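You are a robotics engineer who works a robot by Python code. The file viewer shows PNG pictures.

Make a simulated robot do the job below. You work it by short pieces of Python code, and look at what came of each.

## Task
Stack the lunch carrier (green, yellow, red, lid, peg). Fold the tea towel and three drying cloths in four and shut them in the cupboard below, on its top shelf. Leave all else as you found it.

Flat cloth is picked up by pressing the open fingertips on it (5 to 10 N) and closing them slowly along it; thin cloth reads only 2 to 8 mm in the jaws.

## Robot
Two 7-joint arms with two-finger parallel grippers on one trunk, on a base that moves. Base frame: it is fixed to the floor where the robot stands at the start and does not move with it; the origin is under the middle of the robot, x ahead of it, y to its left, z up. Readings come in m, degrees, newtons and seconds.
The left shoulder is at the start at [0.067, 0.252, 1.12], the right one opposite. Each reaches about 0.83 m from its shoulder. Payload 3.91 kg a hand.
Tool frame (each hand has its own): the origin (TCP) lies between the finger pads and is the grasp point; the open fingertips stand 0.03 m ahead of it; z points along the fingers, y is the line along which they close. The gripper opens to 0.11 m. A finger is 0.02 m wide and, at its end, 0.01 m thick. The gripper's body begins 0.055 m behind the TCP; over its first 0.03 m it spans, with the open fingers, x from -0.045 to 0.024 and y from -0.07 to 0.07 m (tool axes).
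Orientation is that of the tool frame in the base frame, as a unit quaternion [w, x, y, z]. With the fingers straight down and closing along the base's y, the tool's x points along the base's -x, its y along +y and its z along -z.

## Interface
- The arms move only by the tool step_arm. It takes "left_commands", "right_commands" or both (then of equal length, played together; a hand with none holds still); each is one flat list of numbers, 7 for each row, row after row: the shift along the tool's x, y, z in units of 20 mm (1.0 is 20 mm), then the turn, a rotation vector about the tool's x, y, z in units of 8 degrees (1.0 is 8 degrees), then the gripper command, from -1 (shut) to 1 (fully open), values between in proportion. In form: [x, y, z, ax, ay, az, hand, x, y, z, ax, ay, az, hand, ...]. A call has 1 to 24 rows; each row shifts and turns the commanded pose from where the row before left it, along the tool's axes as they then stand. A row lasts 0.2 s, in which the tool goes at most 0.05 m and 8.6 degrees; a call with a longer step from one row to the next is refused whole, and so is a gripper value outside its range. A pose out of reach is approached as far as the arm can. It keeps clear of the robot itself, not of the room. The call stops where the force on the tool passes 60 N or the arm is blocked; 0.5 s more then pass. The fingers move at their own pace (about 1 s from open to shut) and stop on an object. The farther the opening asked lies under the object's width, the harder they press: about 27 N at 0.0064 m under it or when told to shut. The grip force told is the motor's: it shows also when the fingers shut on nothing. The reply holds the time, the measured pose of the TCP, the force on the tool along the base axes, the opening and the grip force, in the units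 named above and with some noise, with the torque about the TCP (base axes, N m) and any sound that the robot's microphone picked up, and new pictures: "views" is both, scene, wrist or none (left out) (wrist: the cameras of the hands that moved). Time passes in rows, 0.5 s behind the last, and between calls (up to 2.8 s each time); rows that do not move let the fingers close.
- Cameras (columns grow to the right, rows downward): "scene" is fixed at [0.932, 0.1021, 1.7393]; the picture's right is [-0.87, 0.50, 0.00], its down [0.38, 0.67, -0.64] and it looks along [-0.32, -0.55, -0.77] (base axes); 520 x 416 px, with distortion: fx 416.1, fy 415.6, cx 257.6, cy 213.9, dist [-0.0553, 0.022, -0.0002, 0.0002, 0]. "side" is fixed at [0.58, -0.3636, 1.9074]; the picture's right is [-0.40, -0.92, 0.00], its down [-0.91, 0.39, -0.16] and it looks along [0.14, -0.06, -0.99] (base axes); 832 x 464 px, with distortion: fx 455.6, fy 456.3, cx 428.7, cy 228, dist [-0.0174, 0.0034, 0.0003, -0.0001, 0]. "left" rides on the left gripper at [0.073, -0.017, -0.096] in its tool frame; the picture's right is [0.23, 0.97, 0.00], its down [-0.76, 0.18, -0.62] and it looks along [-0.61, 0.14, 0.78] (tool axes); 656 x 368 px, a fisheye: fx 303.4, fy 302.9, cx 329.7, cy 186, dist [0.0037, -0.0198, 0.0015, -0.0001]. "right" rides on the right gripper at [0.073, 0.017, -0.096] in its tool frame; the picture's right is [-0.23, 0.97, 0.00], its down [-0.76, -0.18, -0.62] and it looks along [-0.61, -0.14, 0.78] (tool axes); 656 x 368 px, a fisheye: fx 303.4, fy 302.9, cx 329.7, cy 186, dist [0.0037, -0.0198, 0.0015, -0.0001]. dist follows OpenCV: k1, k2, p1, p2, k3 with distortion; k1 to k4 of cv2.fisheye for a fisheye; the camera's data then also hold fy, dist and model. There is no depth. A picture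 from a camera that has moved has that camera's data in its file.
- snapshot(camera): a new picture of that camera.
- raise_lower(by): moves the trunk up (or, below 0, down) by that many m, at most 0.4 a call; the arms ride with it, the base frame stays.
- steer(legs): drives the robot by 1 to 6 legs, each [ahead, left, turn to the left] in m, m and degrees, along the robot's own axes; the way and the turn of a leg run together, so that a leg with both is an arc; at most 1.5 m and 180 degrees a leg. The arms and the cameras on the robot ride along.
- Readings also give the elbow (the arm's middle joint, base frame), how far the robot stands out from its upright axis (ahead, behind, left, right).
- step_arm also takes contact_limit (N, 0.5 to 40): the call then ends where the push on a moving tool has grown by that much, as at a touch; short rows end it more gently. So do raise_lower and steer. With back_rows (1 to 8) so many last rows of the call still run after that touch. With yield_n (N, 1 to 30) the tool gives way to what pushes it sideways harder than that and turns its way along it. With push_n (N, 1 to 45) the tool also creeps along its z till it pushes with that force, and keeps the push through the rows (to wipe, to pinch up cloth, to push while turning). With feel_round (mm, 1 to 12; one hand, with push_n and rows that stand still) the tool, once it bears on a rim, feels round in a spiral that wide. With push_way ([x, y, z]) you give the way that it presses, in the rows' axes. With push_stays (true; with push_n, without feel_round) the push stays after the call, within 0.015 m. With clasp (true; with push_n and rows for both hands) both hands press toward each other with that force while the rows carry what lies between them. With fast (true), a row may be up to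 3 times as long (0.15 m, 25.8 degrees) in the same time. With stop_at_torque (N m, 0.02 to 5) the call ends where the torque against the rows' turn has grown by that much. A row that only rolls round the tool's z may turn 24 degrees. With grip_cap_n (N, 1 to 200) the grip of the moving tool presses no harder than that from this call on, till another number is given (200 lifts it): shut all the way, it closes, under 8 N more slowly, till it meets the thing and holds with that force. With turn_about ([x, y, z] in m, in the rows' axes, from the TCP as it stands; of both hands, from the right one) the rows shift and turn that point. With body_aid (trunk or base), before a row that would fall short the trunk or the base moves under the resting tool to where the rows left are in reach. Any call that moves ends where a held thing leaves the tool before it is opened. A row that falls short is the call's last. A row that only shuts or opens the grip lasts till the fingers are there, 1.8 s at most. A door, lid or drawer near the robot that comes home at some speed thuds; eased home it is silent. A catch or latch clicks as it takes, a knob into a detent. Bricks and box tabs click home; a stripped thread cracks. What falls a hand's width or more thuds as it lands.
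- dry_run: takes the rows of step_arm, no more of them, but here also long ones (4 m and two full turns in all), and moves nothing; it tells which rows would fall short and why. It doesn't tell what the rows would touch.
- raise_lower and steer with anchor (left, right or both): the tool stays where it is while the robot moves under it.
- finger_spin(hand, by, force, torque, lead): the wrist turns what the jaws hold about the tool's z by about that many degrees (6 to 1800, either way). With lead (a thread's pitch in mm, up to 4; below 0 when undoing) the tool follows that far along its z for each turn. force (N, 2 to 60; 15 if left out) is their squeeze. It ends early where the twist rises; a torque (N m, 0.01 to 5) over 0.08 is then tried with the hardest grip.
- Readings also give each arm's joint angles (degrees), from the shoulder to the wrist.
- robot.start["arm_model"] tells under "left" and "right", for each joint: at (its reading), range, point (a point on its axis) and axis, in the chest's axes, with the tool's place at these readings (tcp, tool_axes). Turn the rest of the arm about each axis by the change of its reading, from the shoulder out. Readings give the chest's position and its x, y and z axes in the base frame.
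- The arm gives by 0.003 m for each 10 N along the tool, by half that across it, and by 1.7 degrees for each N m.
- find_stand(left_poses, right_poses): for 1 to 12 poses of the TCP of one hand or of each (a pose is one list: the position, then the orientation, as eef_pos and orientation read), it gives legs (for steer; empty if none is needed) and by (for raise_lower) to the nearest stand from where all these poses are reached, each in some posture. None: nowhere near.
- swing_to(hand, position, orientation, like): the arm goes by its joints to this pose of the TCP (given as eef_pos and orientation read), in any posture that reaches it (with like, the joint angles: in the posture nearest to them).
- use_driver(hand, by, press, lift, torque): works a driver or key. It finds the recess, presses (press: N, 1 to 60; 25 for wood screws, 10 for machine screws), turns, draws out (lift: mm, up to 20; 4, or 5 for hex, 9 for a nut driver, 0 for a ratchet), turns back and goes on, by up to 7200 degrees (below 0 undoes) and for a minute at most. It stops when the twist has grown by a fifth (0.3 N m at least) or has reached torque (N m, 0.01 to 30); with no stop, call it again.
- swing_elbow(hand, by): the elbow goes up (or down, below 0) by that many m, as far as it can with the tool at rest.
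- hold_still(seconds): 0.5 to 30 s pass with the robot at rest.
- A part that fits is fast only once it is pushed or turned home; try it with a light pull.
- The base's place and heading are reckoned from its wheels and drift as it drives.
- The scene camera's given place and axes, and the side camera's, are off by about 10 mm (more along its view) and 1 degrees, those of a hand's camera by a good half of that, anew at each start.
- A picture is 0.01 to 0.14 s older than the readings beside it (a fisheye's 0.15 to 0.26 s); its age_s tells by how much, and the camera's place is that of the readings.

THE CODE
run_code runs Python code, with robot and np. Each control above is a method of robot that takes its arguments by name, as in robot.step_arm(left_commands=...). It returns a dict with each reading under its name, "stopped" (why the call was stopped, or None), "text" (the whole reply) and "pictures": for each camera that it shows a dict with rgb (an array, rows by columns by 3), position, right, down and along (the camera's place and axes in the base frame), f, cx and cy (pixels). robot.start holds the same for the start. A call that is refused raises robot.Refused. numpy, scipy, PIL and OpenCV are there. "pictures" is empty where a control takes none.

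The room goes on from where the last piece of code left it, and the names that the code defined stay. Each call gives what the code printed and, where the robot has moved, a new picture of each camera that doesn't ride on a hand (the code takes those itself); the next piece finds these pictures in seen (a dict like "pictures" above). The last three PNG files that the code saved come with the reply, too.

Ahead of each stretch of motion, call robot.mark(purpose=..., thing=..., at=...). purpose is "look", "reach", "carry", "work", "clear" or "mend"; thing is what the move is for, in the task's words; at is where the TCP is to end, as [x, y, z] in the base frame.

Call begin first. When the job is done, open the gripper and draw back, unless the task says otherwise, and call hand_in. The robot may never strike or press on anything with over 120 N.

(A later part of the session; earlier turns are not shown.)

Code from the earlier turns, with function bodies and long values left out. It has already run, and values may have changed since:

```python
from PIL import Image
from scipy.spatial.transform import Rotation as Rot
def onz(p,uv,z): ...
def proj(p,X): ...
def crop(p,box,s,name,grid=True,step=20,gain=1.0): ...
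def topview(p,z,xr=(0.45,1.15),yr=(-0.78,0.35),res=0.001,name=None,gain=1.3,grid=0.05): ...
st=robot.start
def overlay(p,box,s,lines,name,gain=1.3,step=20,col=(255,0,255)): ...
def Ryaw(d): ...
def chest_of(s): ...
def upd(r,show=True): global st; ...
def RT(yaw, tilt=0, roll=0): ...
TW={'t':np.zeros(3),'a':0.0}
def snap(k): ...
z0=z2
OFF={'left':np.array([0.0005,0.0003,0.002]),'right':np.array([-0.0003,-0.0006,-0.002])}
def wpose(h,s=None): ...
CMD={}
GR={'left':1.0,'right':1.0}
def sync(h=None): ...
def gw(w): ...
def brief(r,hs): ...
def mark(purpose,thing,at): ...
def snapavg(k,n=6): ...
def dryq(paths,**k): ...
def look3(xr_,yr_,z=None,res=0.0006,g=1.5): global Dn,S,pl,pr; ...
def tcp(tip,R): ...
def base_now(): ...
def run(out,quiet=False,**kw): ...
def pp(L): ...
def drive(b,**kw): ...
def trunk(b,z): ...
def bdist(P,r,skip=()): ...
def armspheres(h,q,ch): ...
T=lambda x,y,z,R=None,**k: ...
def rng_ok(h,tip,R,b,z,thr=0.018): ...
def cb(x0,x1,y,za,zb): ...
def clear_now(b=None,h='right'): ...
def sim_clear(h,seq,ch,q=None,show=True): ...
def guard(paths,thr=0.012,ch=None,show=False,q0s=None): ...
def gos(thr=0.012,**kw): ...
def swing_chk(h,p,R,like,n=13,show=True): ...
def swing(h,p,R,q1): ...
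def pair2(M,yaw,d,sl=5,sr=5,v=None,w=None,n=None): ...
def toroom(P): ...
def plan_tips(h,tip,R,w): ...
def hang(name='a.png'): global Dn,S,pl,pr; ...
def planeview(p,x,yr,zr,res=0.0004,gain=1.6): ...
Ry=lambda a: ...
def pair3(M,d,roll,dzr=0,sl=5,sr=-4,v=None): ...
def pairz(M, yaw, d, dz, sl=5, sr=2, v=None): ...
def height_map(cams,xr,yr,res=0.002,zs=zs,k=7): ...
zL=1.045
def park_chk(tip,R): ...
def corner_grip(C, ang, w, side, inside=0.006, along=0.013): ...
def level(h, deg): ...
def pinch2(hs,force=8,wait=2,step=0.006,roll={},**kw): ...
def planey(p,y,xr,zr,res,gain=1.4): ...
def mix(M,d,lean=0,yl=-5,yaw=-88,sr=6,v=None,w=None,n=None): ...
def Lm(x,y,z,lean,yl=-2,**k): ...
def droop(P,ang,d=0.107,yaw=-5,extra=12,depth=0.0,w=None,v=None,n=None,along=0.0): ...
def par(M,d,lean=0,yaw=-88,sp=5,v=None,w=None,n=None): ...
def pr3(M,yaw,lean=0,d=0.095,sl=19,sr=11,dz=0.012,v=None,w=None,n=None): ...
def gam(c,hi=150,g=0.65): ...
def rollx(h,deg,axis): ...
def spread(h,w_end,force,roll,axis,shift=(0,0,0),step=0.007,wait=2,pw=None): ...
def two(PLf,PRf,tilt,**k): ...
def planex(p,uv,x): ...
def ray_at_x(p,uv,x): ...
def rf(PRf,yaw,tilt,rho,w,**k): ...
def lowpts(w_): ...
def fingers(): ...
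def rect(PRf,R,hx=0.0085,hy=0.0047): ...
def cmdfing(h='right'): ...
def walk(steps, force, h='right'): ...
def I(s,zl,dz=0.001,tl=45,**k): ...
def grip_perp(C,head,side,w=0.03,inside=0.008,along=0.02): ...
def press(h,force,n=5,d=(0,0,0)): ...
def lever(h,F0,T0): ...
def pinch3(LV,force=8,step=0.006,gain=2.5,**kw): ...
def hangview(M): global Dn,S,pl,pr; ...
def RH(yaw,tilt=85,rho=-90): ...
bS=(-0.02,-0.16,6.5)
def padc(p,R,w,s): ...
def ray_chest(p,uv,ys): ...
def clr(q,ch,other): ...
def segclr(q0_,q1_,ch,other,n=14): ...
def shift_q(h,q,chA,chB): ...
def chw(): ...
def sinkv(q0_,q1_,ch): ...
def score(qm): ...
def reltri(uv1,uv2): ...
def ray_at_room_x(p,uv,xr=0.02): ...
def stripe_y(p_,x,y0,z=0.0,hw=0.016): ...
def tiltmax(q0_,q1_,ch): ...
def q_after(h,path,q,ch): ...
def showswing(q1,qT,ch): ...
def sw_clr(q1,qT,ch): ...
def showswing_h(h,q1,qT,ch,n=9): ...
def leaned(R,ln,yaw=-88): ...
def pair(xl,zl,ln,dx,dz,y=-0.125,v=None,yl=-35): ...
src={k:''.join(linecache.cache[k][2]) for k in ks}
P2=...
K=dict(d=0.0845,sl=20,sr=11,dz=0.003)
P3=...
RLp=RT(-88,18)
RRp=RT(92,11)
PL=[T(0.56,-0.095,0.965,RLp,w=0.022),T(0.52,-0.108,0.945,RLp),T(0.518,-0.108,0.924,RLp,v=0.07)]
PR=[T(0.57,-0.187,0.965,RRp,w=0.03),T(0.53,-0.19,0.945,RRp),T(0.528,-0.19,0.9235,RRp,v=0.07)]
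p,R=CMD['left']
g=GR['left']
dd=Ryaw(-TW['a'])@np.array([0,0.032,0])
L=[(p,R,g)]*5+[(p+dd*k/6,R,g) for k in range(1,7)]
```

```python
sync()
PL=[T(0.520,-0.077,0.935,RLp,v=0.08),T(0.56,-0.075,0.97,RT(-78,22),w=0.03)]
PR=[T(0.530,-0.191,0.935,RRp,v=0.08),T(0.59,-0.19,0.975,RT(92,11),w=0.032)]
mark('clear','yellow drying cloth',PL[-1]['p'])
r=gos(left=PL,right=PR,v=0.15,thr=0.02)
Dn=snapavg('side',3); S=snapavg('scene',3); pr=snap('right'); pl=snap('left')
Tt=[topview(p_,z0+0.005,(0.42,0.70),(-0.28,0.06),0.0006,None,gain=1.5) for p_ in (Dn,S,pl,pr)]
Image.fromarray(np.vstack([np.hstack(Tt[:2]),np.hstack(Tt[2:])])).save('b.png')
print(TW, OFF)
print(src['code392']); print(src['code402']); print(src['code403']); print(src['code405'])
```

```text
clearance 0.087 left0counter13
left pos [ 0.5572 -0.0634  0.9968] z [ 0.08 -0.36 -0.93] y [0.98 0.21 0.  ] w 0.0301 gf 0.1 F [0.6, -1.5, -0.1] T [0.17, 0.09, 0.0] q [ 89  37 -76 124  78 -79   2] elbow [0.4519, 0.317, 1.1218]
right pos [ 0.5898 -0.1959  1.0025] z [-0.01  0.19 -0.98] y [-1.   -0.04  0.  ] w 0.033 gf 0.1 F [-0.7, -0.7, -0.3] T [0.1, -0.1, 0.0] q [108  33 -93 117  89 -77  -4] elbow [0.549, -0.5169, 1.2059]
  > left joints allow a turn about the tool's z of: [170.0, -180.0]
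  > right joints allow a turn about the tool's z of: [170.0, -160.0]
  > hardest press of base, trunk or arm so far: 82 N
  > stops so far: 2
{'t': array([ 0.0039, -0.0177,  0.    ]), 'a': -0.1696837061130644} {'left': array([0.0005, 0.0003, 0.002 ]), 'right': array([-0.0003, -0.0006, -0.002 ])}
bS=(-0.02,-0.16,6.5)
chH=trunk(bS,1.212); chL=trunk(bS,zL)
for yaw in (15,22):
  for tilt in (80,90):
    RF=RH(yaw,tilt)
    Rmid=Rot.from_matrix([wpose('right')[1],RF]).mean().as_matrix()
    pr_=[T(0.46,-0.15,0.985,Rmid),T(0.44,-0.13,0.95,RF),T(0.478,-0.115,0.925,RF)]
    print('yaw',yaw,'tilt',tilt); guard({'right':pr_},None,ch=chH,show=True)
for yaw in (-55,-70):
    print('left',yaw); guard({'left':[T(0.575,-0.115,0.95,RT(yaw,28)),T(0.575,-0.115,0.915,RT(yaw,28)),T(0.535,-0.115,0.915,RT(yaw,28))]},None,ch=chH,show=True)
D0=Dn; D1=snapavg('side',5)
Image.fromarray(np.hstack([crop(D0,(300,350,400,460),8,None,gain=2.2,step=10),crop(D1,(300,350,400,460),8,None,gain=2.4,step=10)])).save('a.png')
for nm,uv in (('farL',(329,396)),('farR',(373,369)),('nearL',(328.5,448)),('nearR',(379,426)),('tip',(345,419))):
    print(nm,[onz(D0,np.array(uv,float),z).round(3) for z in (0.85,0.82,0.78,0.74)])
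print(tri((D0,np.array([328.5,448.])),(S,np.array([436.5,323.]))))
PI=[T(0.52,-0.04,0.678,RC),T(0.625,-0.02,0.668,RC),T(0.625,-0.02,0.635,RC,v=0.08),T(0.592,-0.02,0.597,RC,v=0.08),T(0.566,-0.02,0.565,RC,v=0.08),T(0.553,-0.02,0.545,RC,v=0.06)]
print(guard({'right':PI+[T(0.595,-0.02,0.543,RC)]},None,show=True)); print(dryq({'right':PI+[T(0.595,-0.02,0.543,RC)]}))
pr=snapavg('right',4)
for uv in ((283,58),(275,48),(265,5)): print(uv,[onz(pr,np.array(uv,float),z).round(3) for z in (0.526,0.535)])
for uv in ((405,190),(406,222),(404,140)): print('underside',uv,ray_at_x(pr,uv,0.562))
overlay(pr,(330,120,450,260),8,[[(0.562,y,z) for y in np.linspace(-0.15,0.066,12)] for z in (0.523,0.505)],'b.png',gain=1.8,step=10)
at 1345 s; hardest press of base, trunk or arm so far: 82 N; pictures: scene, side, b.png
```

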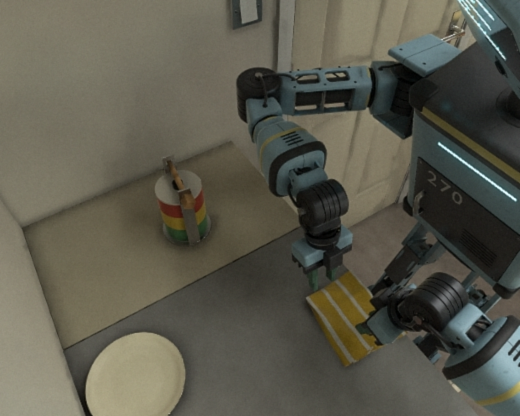

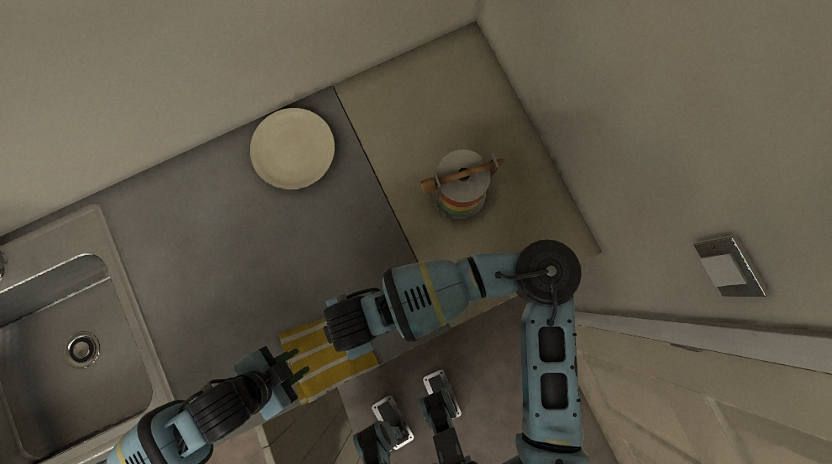

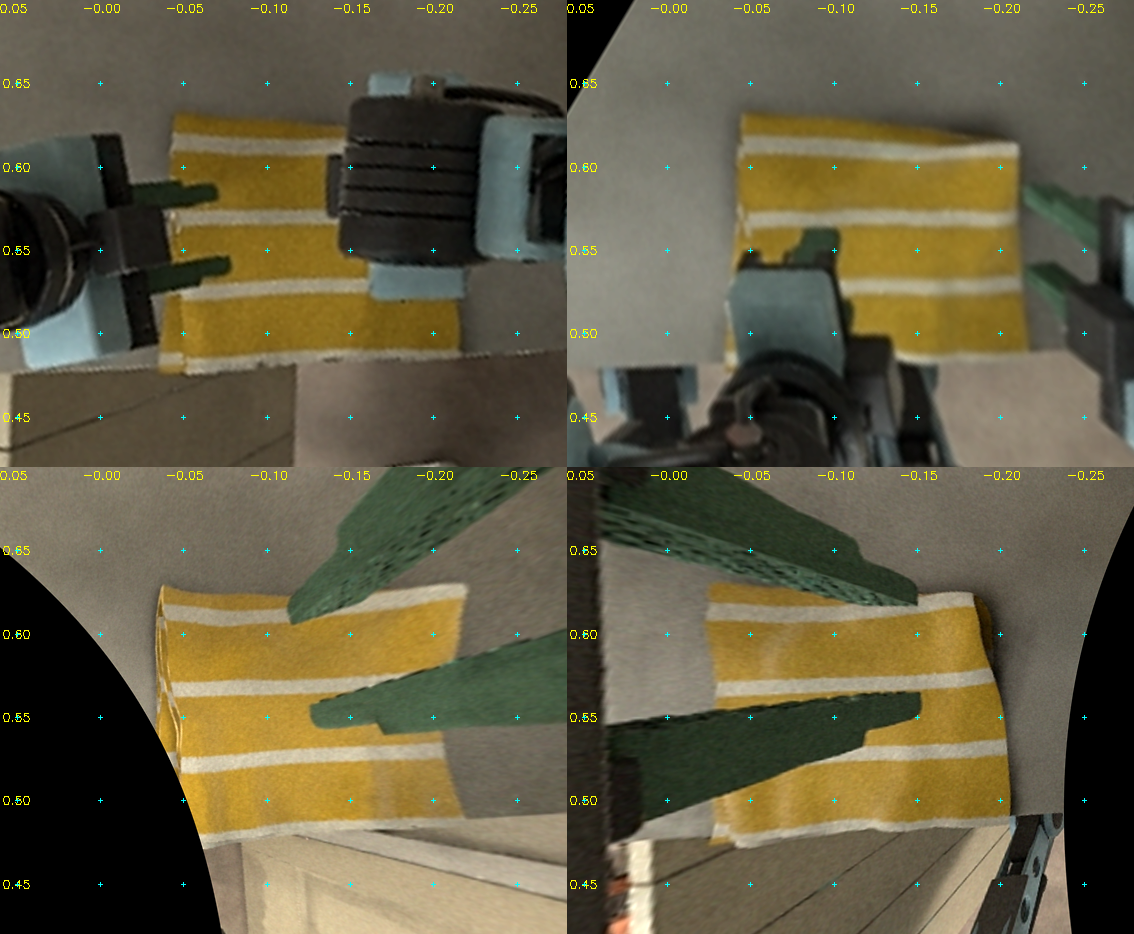

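```python
RF=RH(20,88); RLs=RT(-65,28)
mark('reach','yellow drying cloth',tcp((0.479,-0.11,0.928),RF))
r=drive(bS,anchor='left')
assert 'leant' not in r['text'] and not r['stopped']
brief(r,['left','right']); print(chest_of(st)[0])
Rr0=wpose('right')[1]; Rl0=wpose('left')[1]
Rmid=Rot.from_matrix([Rr0,RF]).mean().as_matrix()
PR=[T(0.42,-0.16,0.965,Rmid,w=0.036),T(0.458,-0.117,0.928,RF,w=0.042),T(0.474,-0.111,0.928,RF,v=0.08)]
PL=[T(0.562,-0.09,0.96,RT(-71,25)),T(0.562,-0.113,0.94,RLs,w=0.03),T(0.562,-0.116,0.925,RLs,v=0.08)]
print(guard({'right':PR,'left':PL},None,ch=chw(),show=True))
print(dryq({'right':PR,'left':PL}))
```

```text
stopped None base [-0.0233 -0.1586  6.8303]
  > hardest press of base, trunk or arm so far: 82 N
  > stops so far: 2
left pos [ 0.5527 -0.062   0.9969] z [ 0.08 -0.36 -0.93] y [ 0.98  0.22 -0.  ] w 0.0301 gf 0.2 F [0.7, -1.1, -0.4] T [0.11, 0.1, 0.0] q [ 95  16 -73  69  85 -79 -34] elbow [0.2909, 0.2141, 1.1409]
right pos [ 0.3823 -0.1849  1.0024] z [-0.01  0.19 -0.98] y [-1.   -0.07 -0.  ] w 0.033 gf 0.1 F [-0.4, -0.7, 0.2] T [0.08, -0.04, 0.01] q [108  33 -93 117  89 -77  -4] elbow [0.3562, -0.5082, 1.2049]
  > hardest press of base, trunk or arm so far: 82 N
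  > stops so far: 2
[-0.0071 -0.1406  1.2143]
   right 0 [ 0.4   -0.168  0.986] min 0.154 frame4 [ 108   29 -109  134   31  -80   22] elbow [ 0.36 -0.51  1.2 ] err 0.000
   right 1 [ 0.43  -0.127  0.929] min 0.095 counter13 [  97   11 -133  113  -23 -101   36] elbow [ 0.37 -0.41  1.12] err 0.000
   right 2 [ 0.446 -0.121  0.929] min 0.079 counter13 [  98   11 -132  111  -22  -98   36] elbow [ 0.37 -0.41  1.13] err 0.000
   left 0 [ 0.558 -0.078  0.987] min 0.111 counter12 [ 93  15 -73  70  83 -75 -27] elbow [0.29 0.19 1.13] err 0.000
   left 1 [ 0.556 -0.1    0.966] min 0.084 counter12 [ 90  15 -74  73  79 -69 -18] elbow [0.29 0.19 1.12] err 0.000
   left 2 [ 0.556 -0.103  0.951] min 0.069 counter12 [ 89  14 -74  72  78 -67 -19] elbow [0.29 0.19 1.11] err 0.000
(np.float64(0.06922397576739939), 'left2counter12')
every row is in reach
at 1350 s; hardest press of base, trunk or arm so far: 82 N; pictures: scene, side
```

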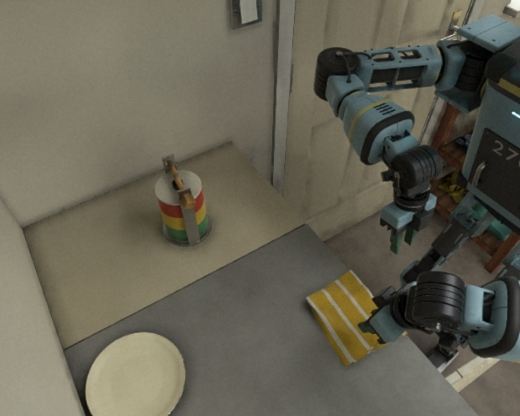

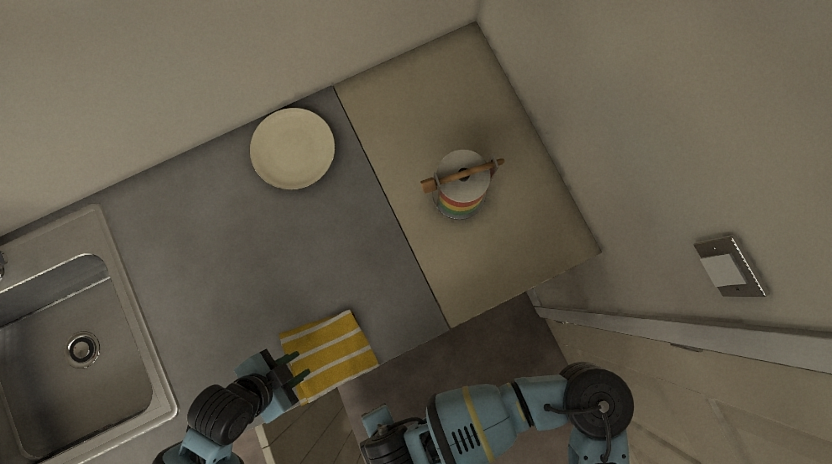

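```python
PR=[T(0.42,-0.16,0.965,Rmid,w=0.036),T(0.455,-0.117,0.928,RF,w=0.042),T(0.467,-0.112,0.928,RF,v=0.08)]
PL=[T(0.558,-0.09,0.96,RT(-71,25)),T(0.558,-0.113,0.94,RLs,w=0.03),T(0.558,-0.115,0.926,RLs,v=0.08)]
r=gos(right=PR,left=PL,v=0.18)
pr=snapavg('right',3); pl=snap('left')
edge=[[(0.486+(y+0.118)*-0.08,y,z) for y in np.linspace(-0.3,0.05,12)] for z in (0.908,)]
overlay(pr,(150,0,560,300),3,edge,'a.png',gain=1.4,step=50)
topview(pl,z0+0.003,(0.42,0.70),(-0.28,0.06),0.0005,'b.png',gain=1.3);
```

```text
clearance 0.070 left2counter12
left pos [ 0.5529 -0.1022  0.9528] z [ 0.2  -0.43 -0.88] y [0.91 0.42 0.  ] w 0.0301 gf 0.1 F [0.3, -0.9, -0.3] T [0.1, 0.02, 0.05] q [ 89  15 -74  73  77 -68 -18] elbow [0.284, 0.2071, 1.1048]
right pos [ 0.4394 -0.1221  0.9287] z [ 0.94  0.34 -0.04] y [-0.03 -0.01 -1.  ] w 0.042 gf 0.1 F [-2.2, -1.4, -3.3] T [0.17, -0.41, 0.1] q [  87   18 -121  112  -32  -93   24] elbow [0.349, -0.427, 1.078]
  > left joints allow a turn about the tool's z of: [150.0, -220.0]
  > right joints allow a turn about the tool's z of: [210.0, -220.0]
  > hardest press of base, trunk or arm so far: 82 N
  > stops so far: 2
at 1354 s; hardest press of base, trunk or arm so far: 82 N; pictures: scene, side, a.png, b.png
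```

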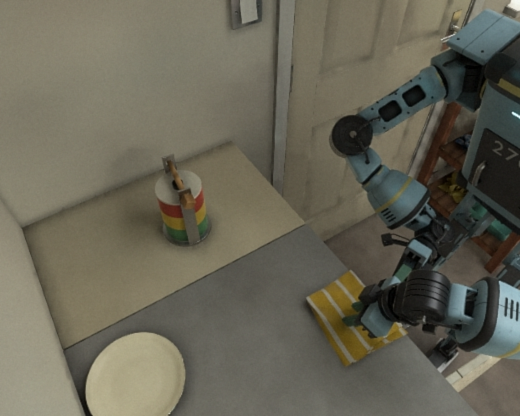

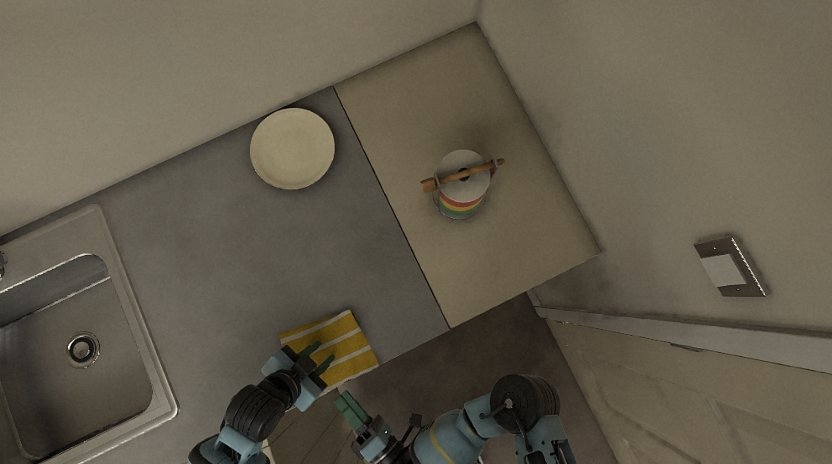

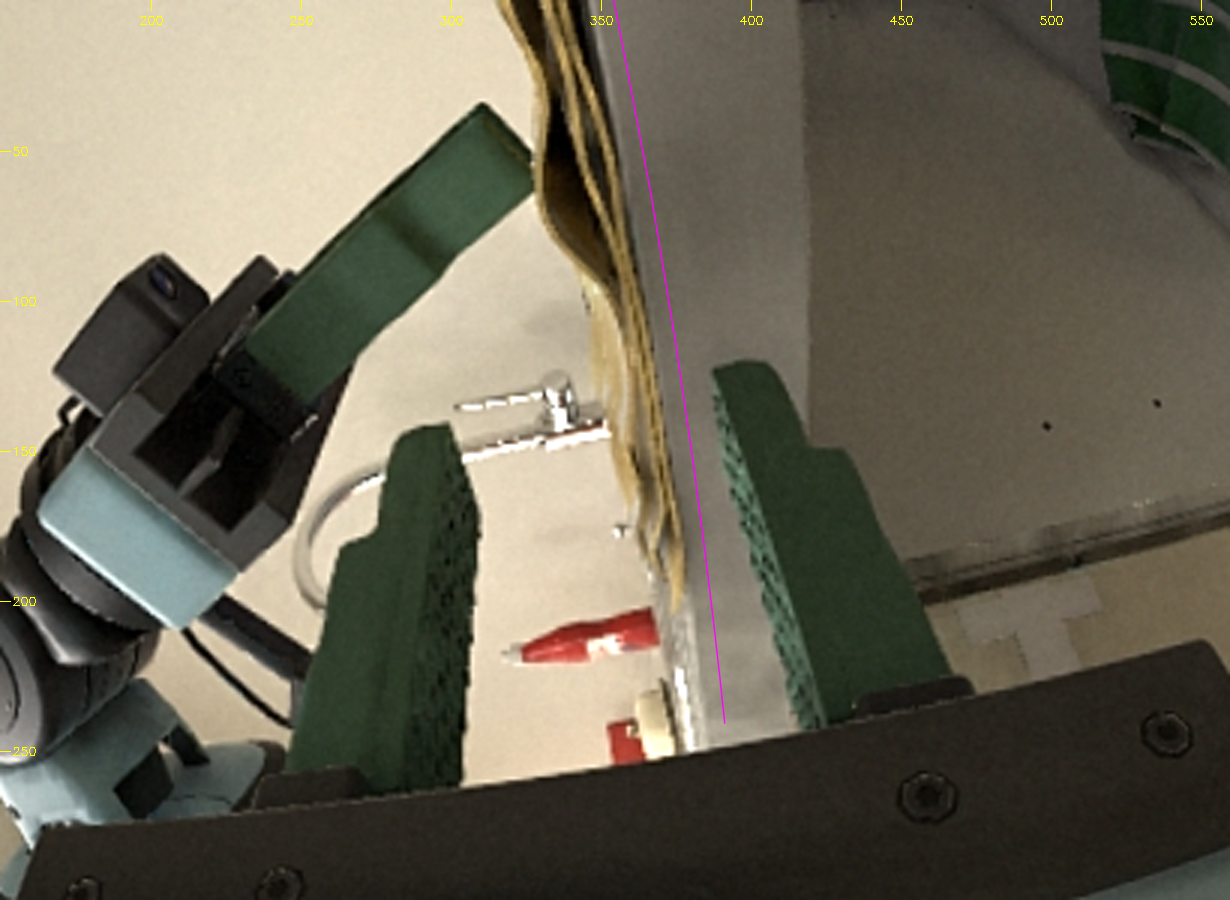

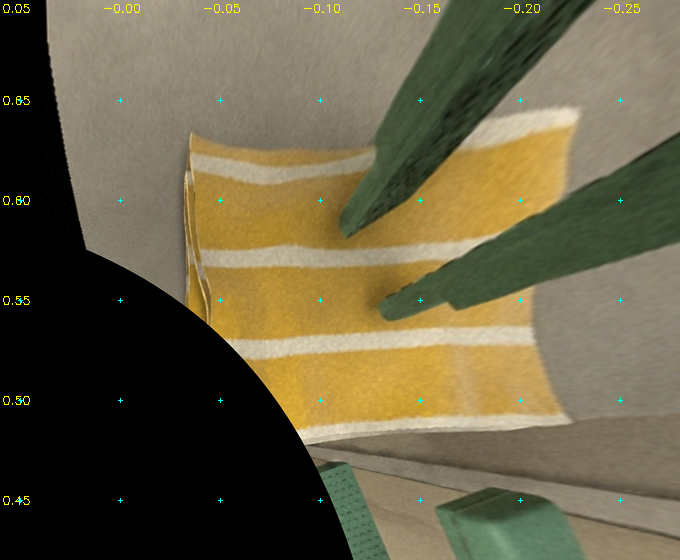

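```python
mark('work','yellow drying cloth',tcp((0.523,-0.115,0.917),RLs))
r=gos(right=[T(0.476,-0.110,0.928,RF,w=0.042)],left=[T(0.560,-0.115,0.923,RLs)],v=0.08)
F0=np.array(st['left_ft_force']); T0=np.array(st['left_torque'])
p,R=CMD['left']; g=GR['left']; dd=Ryaw(-TW['a'])@np.array([-0.036,-0.002,0])
L=[(p,R,g)]*5+[(p+dd*k/6,R,g) for k in range(1,7)]
r=run({'left':L},push_n=3,push_way=list(map(float,R.T@[0,0,-1.])),push_stays=True)
lever('left',F0,T0)
pr=snap('right'); pl=snap('left')
Image.fromarray(np.vstack([crop(pr,(200,0,520,270),4,None,step=50,gain=1.4),crop(pl,(0,0,640,300),2,None,step=50,gain=1.2)])).save('a.png')
```

```text
clearance 0.067 left0counter12
left pos [ 0.5553 -0.1024  0.9492] z [ 0.2  -0.43 -0.88] y [0.91 0.42 0.  ] w 0.0301 gf 0.1 F [0.5, -1.1, 0.1] T [0.14, 0.06, 0.04] q [ 88  14 -74  72  77 -67 -19] elbow [0.285, 0.205, 1.1041]
right pos [ 0.4481 -0.1196  0.9285] z [ 0.94  0.34 -0.04] y [-0.03 -0.01 -1.  ] w 0.042 gf 0.0 F [-2.2, -1.2, -3.5] T [0.18, -0.44, 0.07] q [  88   18 -120  110  -31  -92   24] elbow [0.3501, -0.426, 1.0788]
  > left joints allow a turn about the tool's z of: [150.0, -220.0]
  > right joints allow a turn about the tool's z of: [210.0, -220.0]
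  > hardest press of base, trunk or arm so far: 82 N
  > stops so far: 2
left pos [ 0.5196 -0.1043  0.9435] z [ 0.2  -0.43 -0.88] y [0.91 0.43 0.  ] w 0.0301 gf 0.1 F [1.6, -1.2, 3.4] T [0.07, 0.02, 0.06] q [ 86  18 -75  83  74 -67 -12] elbow [0.2729, 0.2269, 1.0931]
  > left joints allow a turn about the tool's z of: [160.0, -210.0]
  > hardest press of base, trunk or arm so far: 82 N
  > stops so far: 2
left dF [ 1.1 -0.1  3.3] dT [-0.07 -0.04  0.02] lever along +y -0.0068 of 0.0200 tip z 0.9171
at 1357 s; hardest press of base, trunk or arm so far: 82 N; pictures: scene, side, a.png
```

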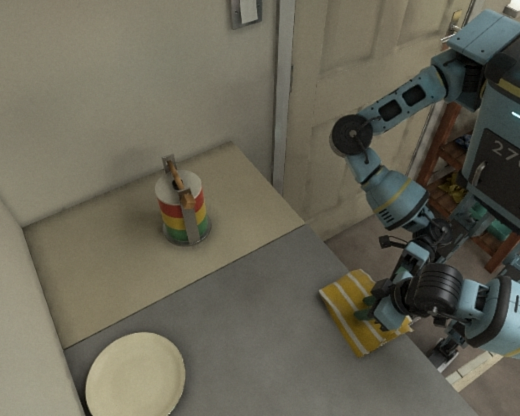

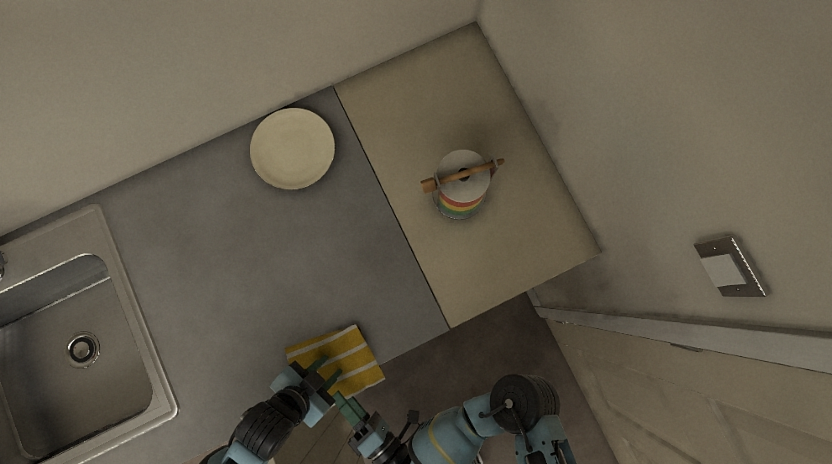

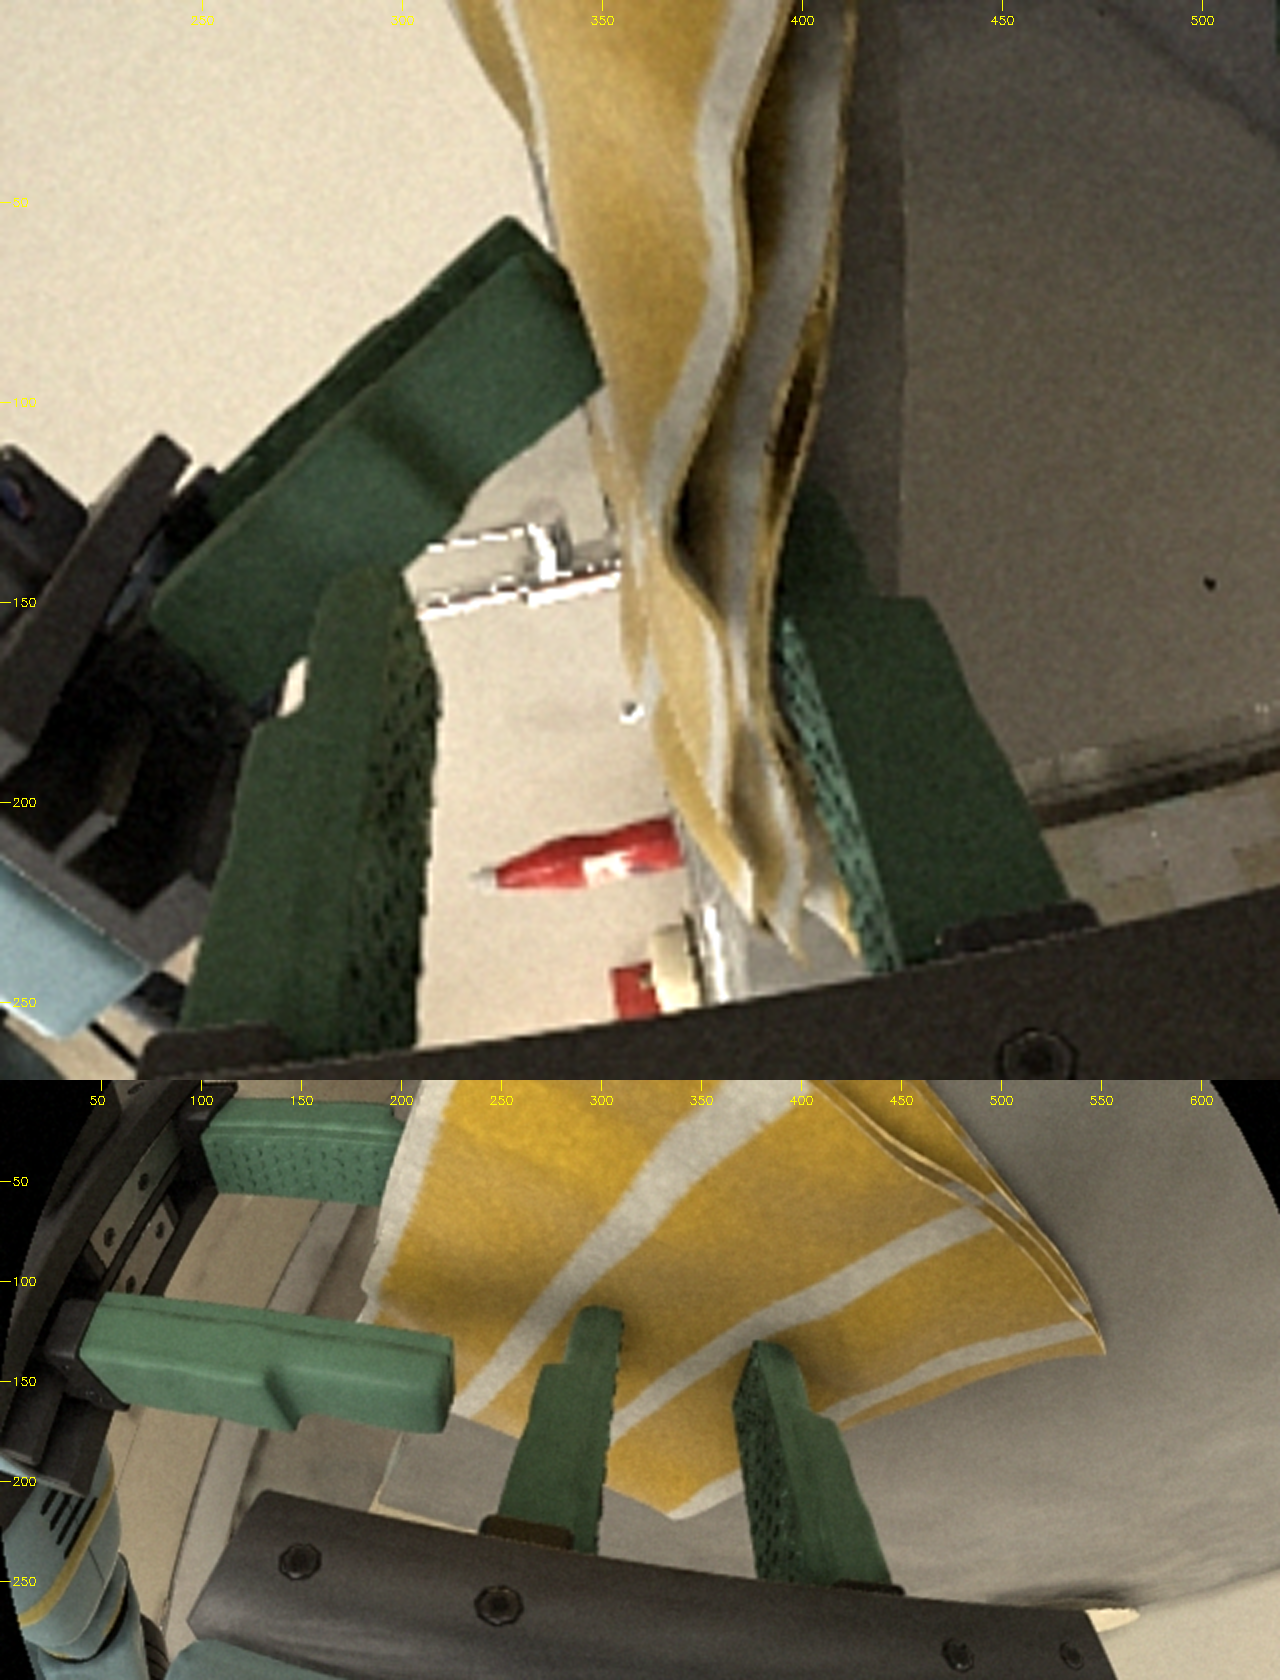

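```python
p,R=wpose('right'); tip=p+0.03*R[:,2]
lo=lambda s,x=0: tip+R[:,1]*0.021-R[:,2]*s+R[:,0]*x
for s in (0,0.01,0.02,0.03,0.04,0.085): print(s,proj(pl,np.array([lo(s)]))[0].round(),proj(pl,np.array([lo(s)-R[:,1]*0.052]))[0].round())
for uv in ((201,15),(195,40),(190,65),(182,100)): print(uv,onz(pl,np.array(uv,float),0.909).round(3))
```

```text
0 [257.  64.] [225. 177.]
0.01 [234.  60.] [197. 171.]
0.02 [211.  56.] [169. 166.]
0.03 [189.  53.] [144. 161.]
0.04 [169.  50.] [120. 156.]
0.085 [90. 44.] [ 37. 139.]
(201, 15) [ 0.446 -0.096  0.909]
(195, 40) [ 0.447 -0.11   0.909]
(190, 65) [ 0.45  -0.126  0.909]
(182, 100) [ 0.452 -0.155  0.909]
at 1357 s; hardest press of base, trunk or arm so far: 82 N; pictures: none, as the robot has not moved
```

```python
mark('reach','yellow drying cloth',tcp((0.476,-0.11,0.9125),RF))
p,R=CMD['right']; g0=GR['right']; w0=0.042
L=[(p,R,g0)]
for k in range(1,6):
    w=w0*(1-k/5); L.append((p+np.array([0,0,-0.0155*max(0,k-0.5)/4.5]),R,gw(w) if k<5 else -1.0))
L+= [L[-1]]*1
r=run({'right':L})
pr=snap('right')
crop(pr,(200,0,520,270),4,'a.png',step=50,gain=1.4)
sync('left')
RC=RH(19,75)
PLk=[T(0.520,-0.10,0.965,RLs,n=2),T(0.485,-0.03,1.07,RT(-68,28)),T(0.445,0.07,1.14,RT(-71,28)),T(0.417,0.142,1.17,RT(-73,28))]
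PRk=[T(0.476,-0.110,0.914,RF),T(0.445,-0.11,0.965,RH(20,80),v=0.12),T(0.395,-0.108,0.95,RC,v=0.10),T(0.405,-0.095,0.845,RC,v=0.15)]
print(guard({'left':PLk,'right':PRk},None,ch=chw(),show=True)); print(dryq({'left':PLk,'right':PRk}))
chL=trunk(base_now(),zL)
for h,P_ in(('left',PLk),('right',PRk)):
    q=q_after(h,P_,np.array(st[h+'_joint angles']),chw()); q2=shift_q(h,q,chw(),chL); print(h,q.round(),q2.round(),bdist(*armspheres(h,q2,chL)))
```

```text
right pos [ 0.4484 -0.12    0.915 ] z [ 0.94  0.34 -0.03] y [-0.03 -0.01 -1.  ] w 0.0039 gf 18.9 F [-1.8, -1.6, 0.0] T [0.21, -0.54, 0.07] q [  86   17 -121  108  -33  -91   26] elbow [0.3461, -0.4249, 1.0701]
  > right joints allow a turn about the tool's z of: [210.0, -220.0]
  > hardest press of base, trunk or arm so far: 82 N
  > stops so far: 2
   left 0 [ 0.514 -0.087  0.991] min 0.087 counter12 [ 90  21 -72  87  77 -72 -11] elbow [0.28 0.23 1.12] err 0.000
   left 1 [ 0.48  -0.017  1.096] min 0.139 counter12 [ 97  33 -65  98  89 -82 -13] elbow [0.25 0.29 1.16] err 0.000
   left 2 [0.44  0.083 1.166] min 0.239 counter12 [101  46 -58 102 101 -91 -21] elbow [0.2  0.35 1.19] err 0.000
   left 3 [0.413 0.155 1.196] min 0.260 door0 [102  55 -54 101 108 -98 -30] elbow [0.16 0.38 1.2 ] err 0.000
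   right 0 [ 0.448 -0.12   0.915] min 0.077 counter13 [  86   17 -121  108  -33  -91   26] elbow [ 0.35 -0.44  1.07] err 0.000
   right 1 [ 0.417 -0.12   0.97 ] min 0.094 counter13 [  91   19 -115  123  -20  -95   16] elbow [ 0.36 -0.45  1.1 ] err 0.000
   right 2 [ 0.368 -0.117  0.958] min 0.141 counter13 [  87   16 -115  127  -17 -104   14] elbow [ 0.35 -0.43  1.08] err 0.000
   right 3 [ 0.378 -0.104  0.853] min 0.133 counter14 [  78   12 -121  109  -25  -95   23] elbow [ 0.33 -0.42  1.03] err 0.000
(np.float64(0.07658669378571772), 'right0counter13')
every row is in reach
left [102.  55. -54. 101. 108. -98. -30.] [113.  58. -46. 109. 110. -99. -24.] (np.float64(0.08080884430806712), 'door0')
right [  78.   12. -122.  109.  -25.  -95.   23.] [  89.   13. -120.  114.  -30. -100.   18.] (np.float64(0.0812990832600867), 'counter4')
at 1359 s; hardest press of base, trunk or arm so far: 82 N; pictures: scene, side, a.png
```

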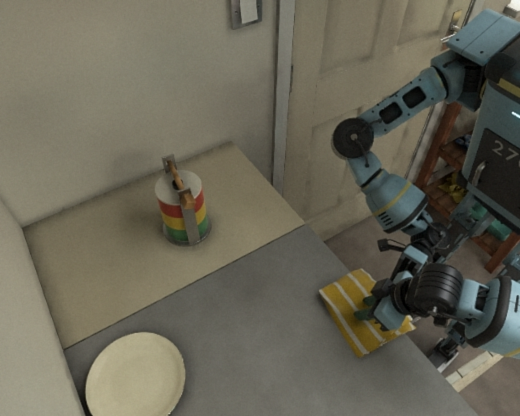

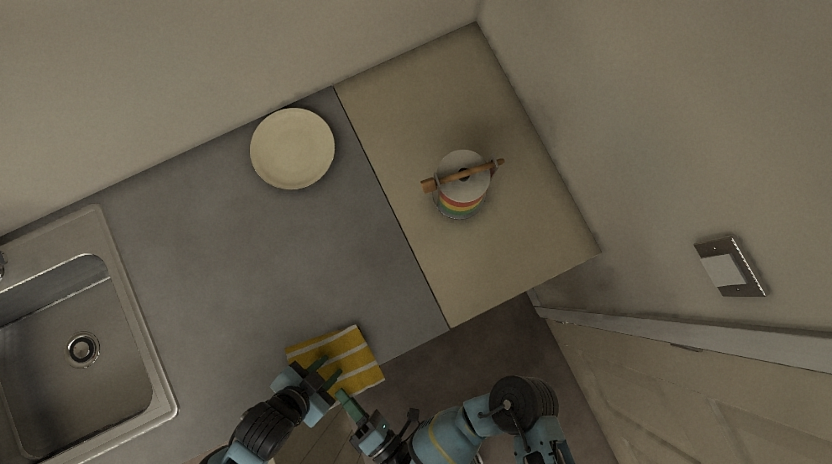

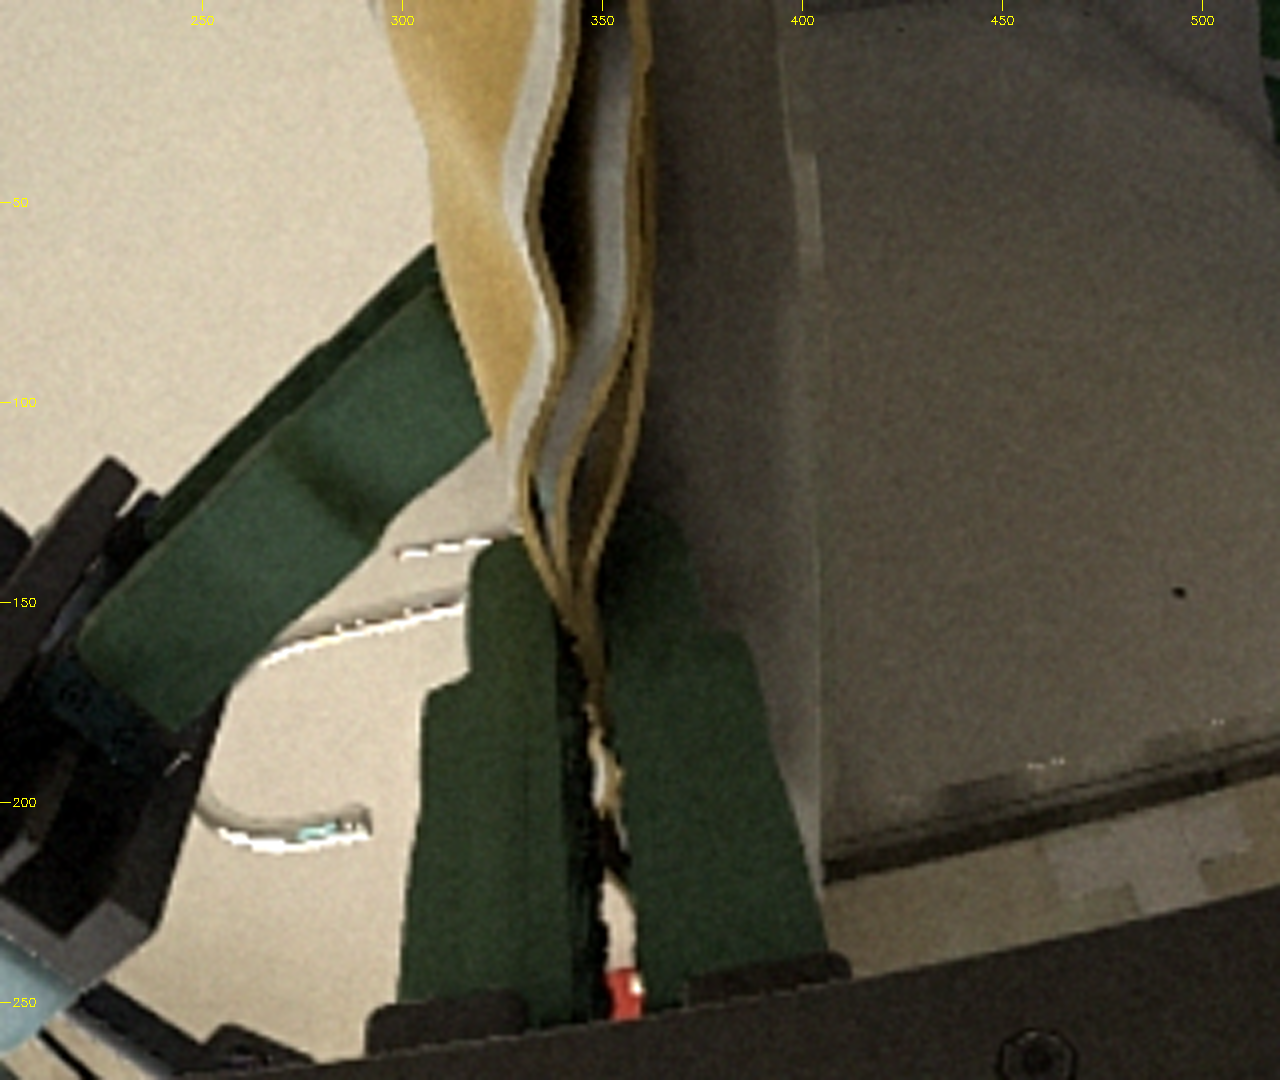

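```python
mark('carry','yellow drying cloth',tcp((0.405,-0.095,0.845),RC))
r=gos(left=PLk,right=PRk,v=0.2)
S=snap('scene'); Dn=snap('side')
dz=float(zL-chest_of(st)[0][2])
for h in ('left','right'):
    q2=shift_q(h,np.array(st[h+'_joint angles']),chw(),chL); d_=bdist(*armspheres(h,q2,chL)); print(h,q2.round(),d_); assert d_[0]>0.02
mark('carry','yellow drying cloth',wpose('right')[0]+[0,0,dz])
r=robot.raise_lower(by=dz); upd(r,False); sync(); brief(r,['left','right']); print(r['stopped'],chest_of(st)[0]); assert 'leant' not in r['text']
pr=snapavg('right',3); Image.fromarray(gam(crop(pr,(0,0,656,368),2,None,step=50),hi=200,g=0.75)).save('a.png')
u=proj(S,np.array([[0.42,-0.1,0.80]]))[0].astype(int); x0=min(u[0]-70,380); y0=min(u[1]-70,276)
u2=proj(Dn,np.array([[0.42,-0.1,0.80]]))[0].astype(int); x2=u2[0]-70; y2=min(u2[1]-70,324)
Image.fromarray(np.hstack([crop(S,(x0,y0,x0+140,y0+140),5,None,gain=1.8),crop(Dn,(x2,y2,x2+140,y2+140),5,None,gain=1.8)])).save('b.png')
```

```text
clearance 0.077 right0counter13
left pos [0.4133 0.1554 1.1965] z [ 0.14 -0.45 -0.88] y [ 0.96  0.3  -0.  ] w 0.0301 gf 0.2 F [0.3, -1.0, -0.2] T [0.11, 0.03, 0.04] q [101  55 -52 101 108 -98 -29] elbow [0.1579, 0.3949, 1.2002]
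right pos [ 0.3778 -0.1044  0.8536] z [ 0.91  0.31 -0.26] y [-0.24 -0.08 -0.97] w 0.0039 gf 18.6 F [-2.2, -1.8, -3.7] T [0.22, -0.5, 0.14] q [  79   12 -122  109  -24  -96   23] elbow [0.3272, -0.3961, 1.0308]
  > left joints allow a turn about the tool's z of: [140.0, -200.0]
  > right joints allow a turn about the tool's z of: [200.0, -220.0]
  > hardest press of base, trunk or arm so far: 82 N
  > stops so far: 2
left [ 112.   58.  -45.  109.  109. -100.  -24.] (np.float64(0.08080884430806712), 'door0')
right [  89.   13. -120.  114.  -30. -100.   18.] (np.float64(0.07957676361042526), 'counter4')
left pos [0.413  0.155  1.0269] z [ 0.13 -0.45 -0.88] y [ 0.96  0.29 -0.01] w 0.0301 gf 0.1 F [0.3, -1.1, -0.2] T [0.11, 0.02, 0.04] q [ 102   50  -29  109  104 -110  -21] elbow [0.208, 0.388, 0.973]
right pos [ 0.3782 -0.1042  0.6848] z [ 0.91  0.31 -0.25] y [-0.24 -0.09 -0.97] w 0.0039 gf 19.1 F [-2.2, -1.4, -3.5] T [0.21, -0.48, 0.11] q [ 47  19 -76 114 -54 -71 -15] elbow [0.1731, -0.4517, 0.7179]
  > hardest press of base, trunk or arm so far: 82 N
  > stops so far: 2
None [ 0.0365 -0.1348  1.044 ]
at 1366 s; hardest press of base, trunk or arm so far: 82 N; pictures: scene, side, a.png, b.png
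```

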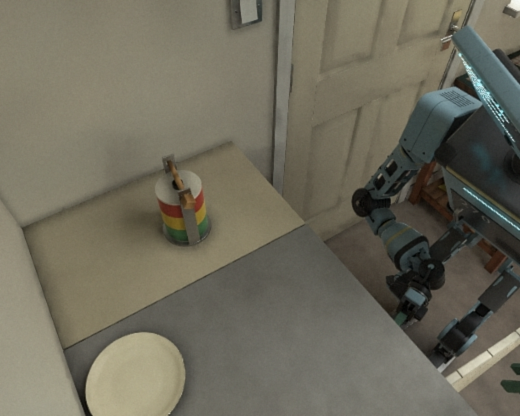

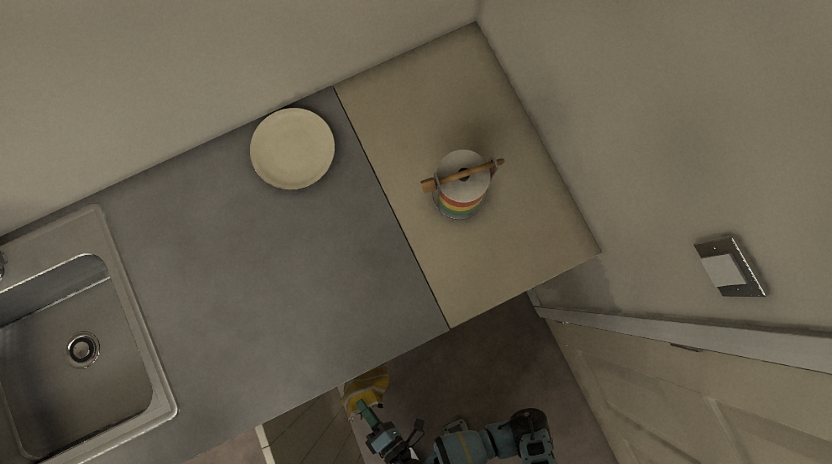

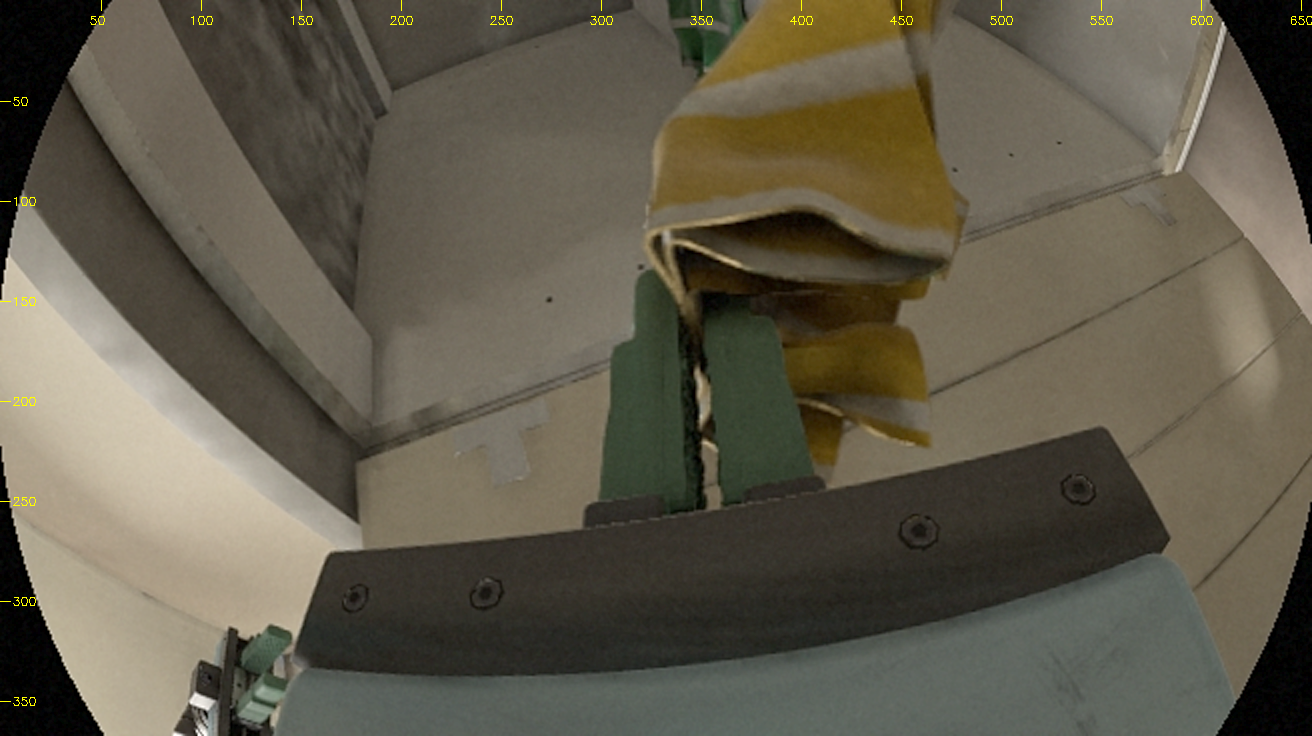

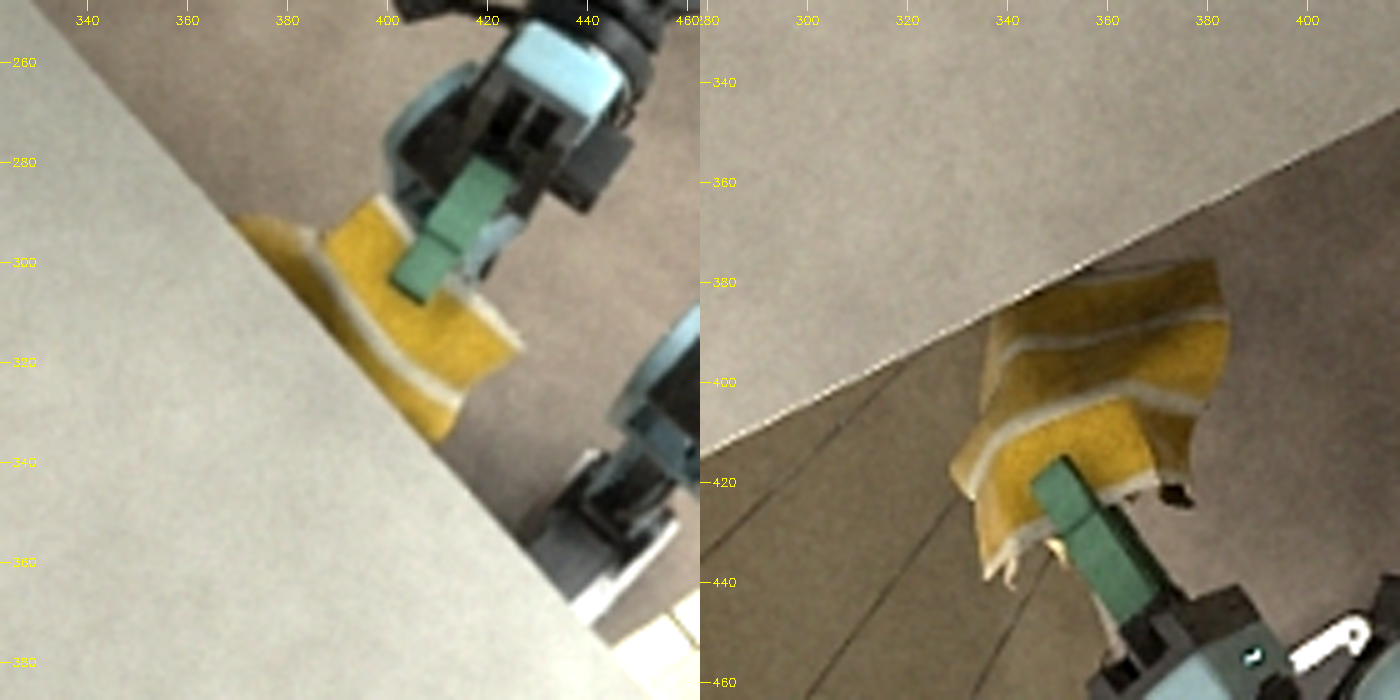

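```python
D1=snapavg('side',6); S1=snapavg('scene',6)
Image.fromarray(gam(crop(D1,(320,350,420,450),9,None,step=10),hi=150,g=0.75)).save('b.png')
Image.fromarray(gam(crop(pr,(280,0,520,260),4,None,step=20),hi=200,g=0.7)).save('a.png')
p,R=wpose('right'); print(p+0.03*R[:,2])
```

```text
[ 0.4057 -0.0948  0.6772]
at 1366 s; hardest press of base, trunk or arm so far: 82 N; pictures: b.png, a.png
```

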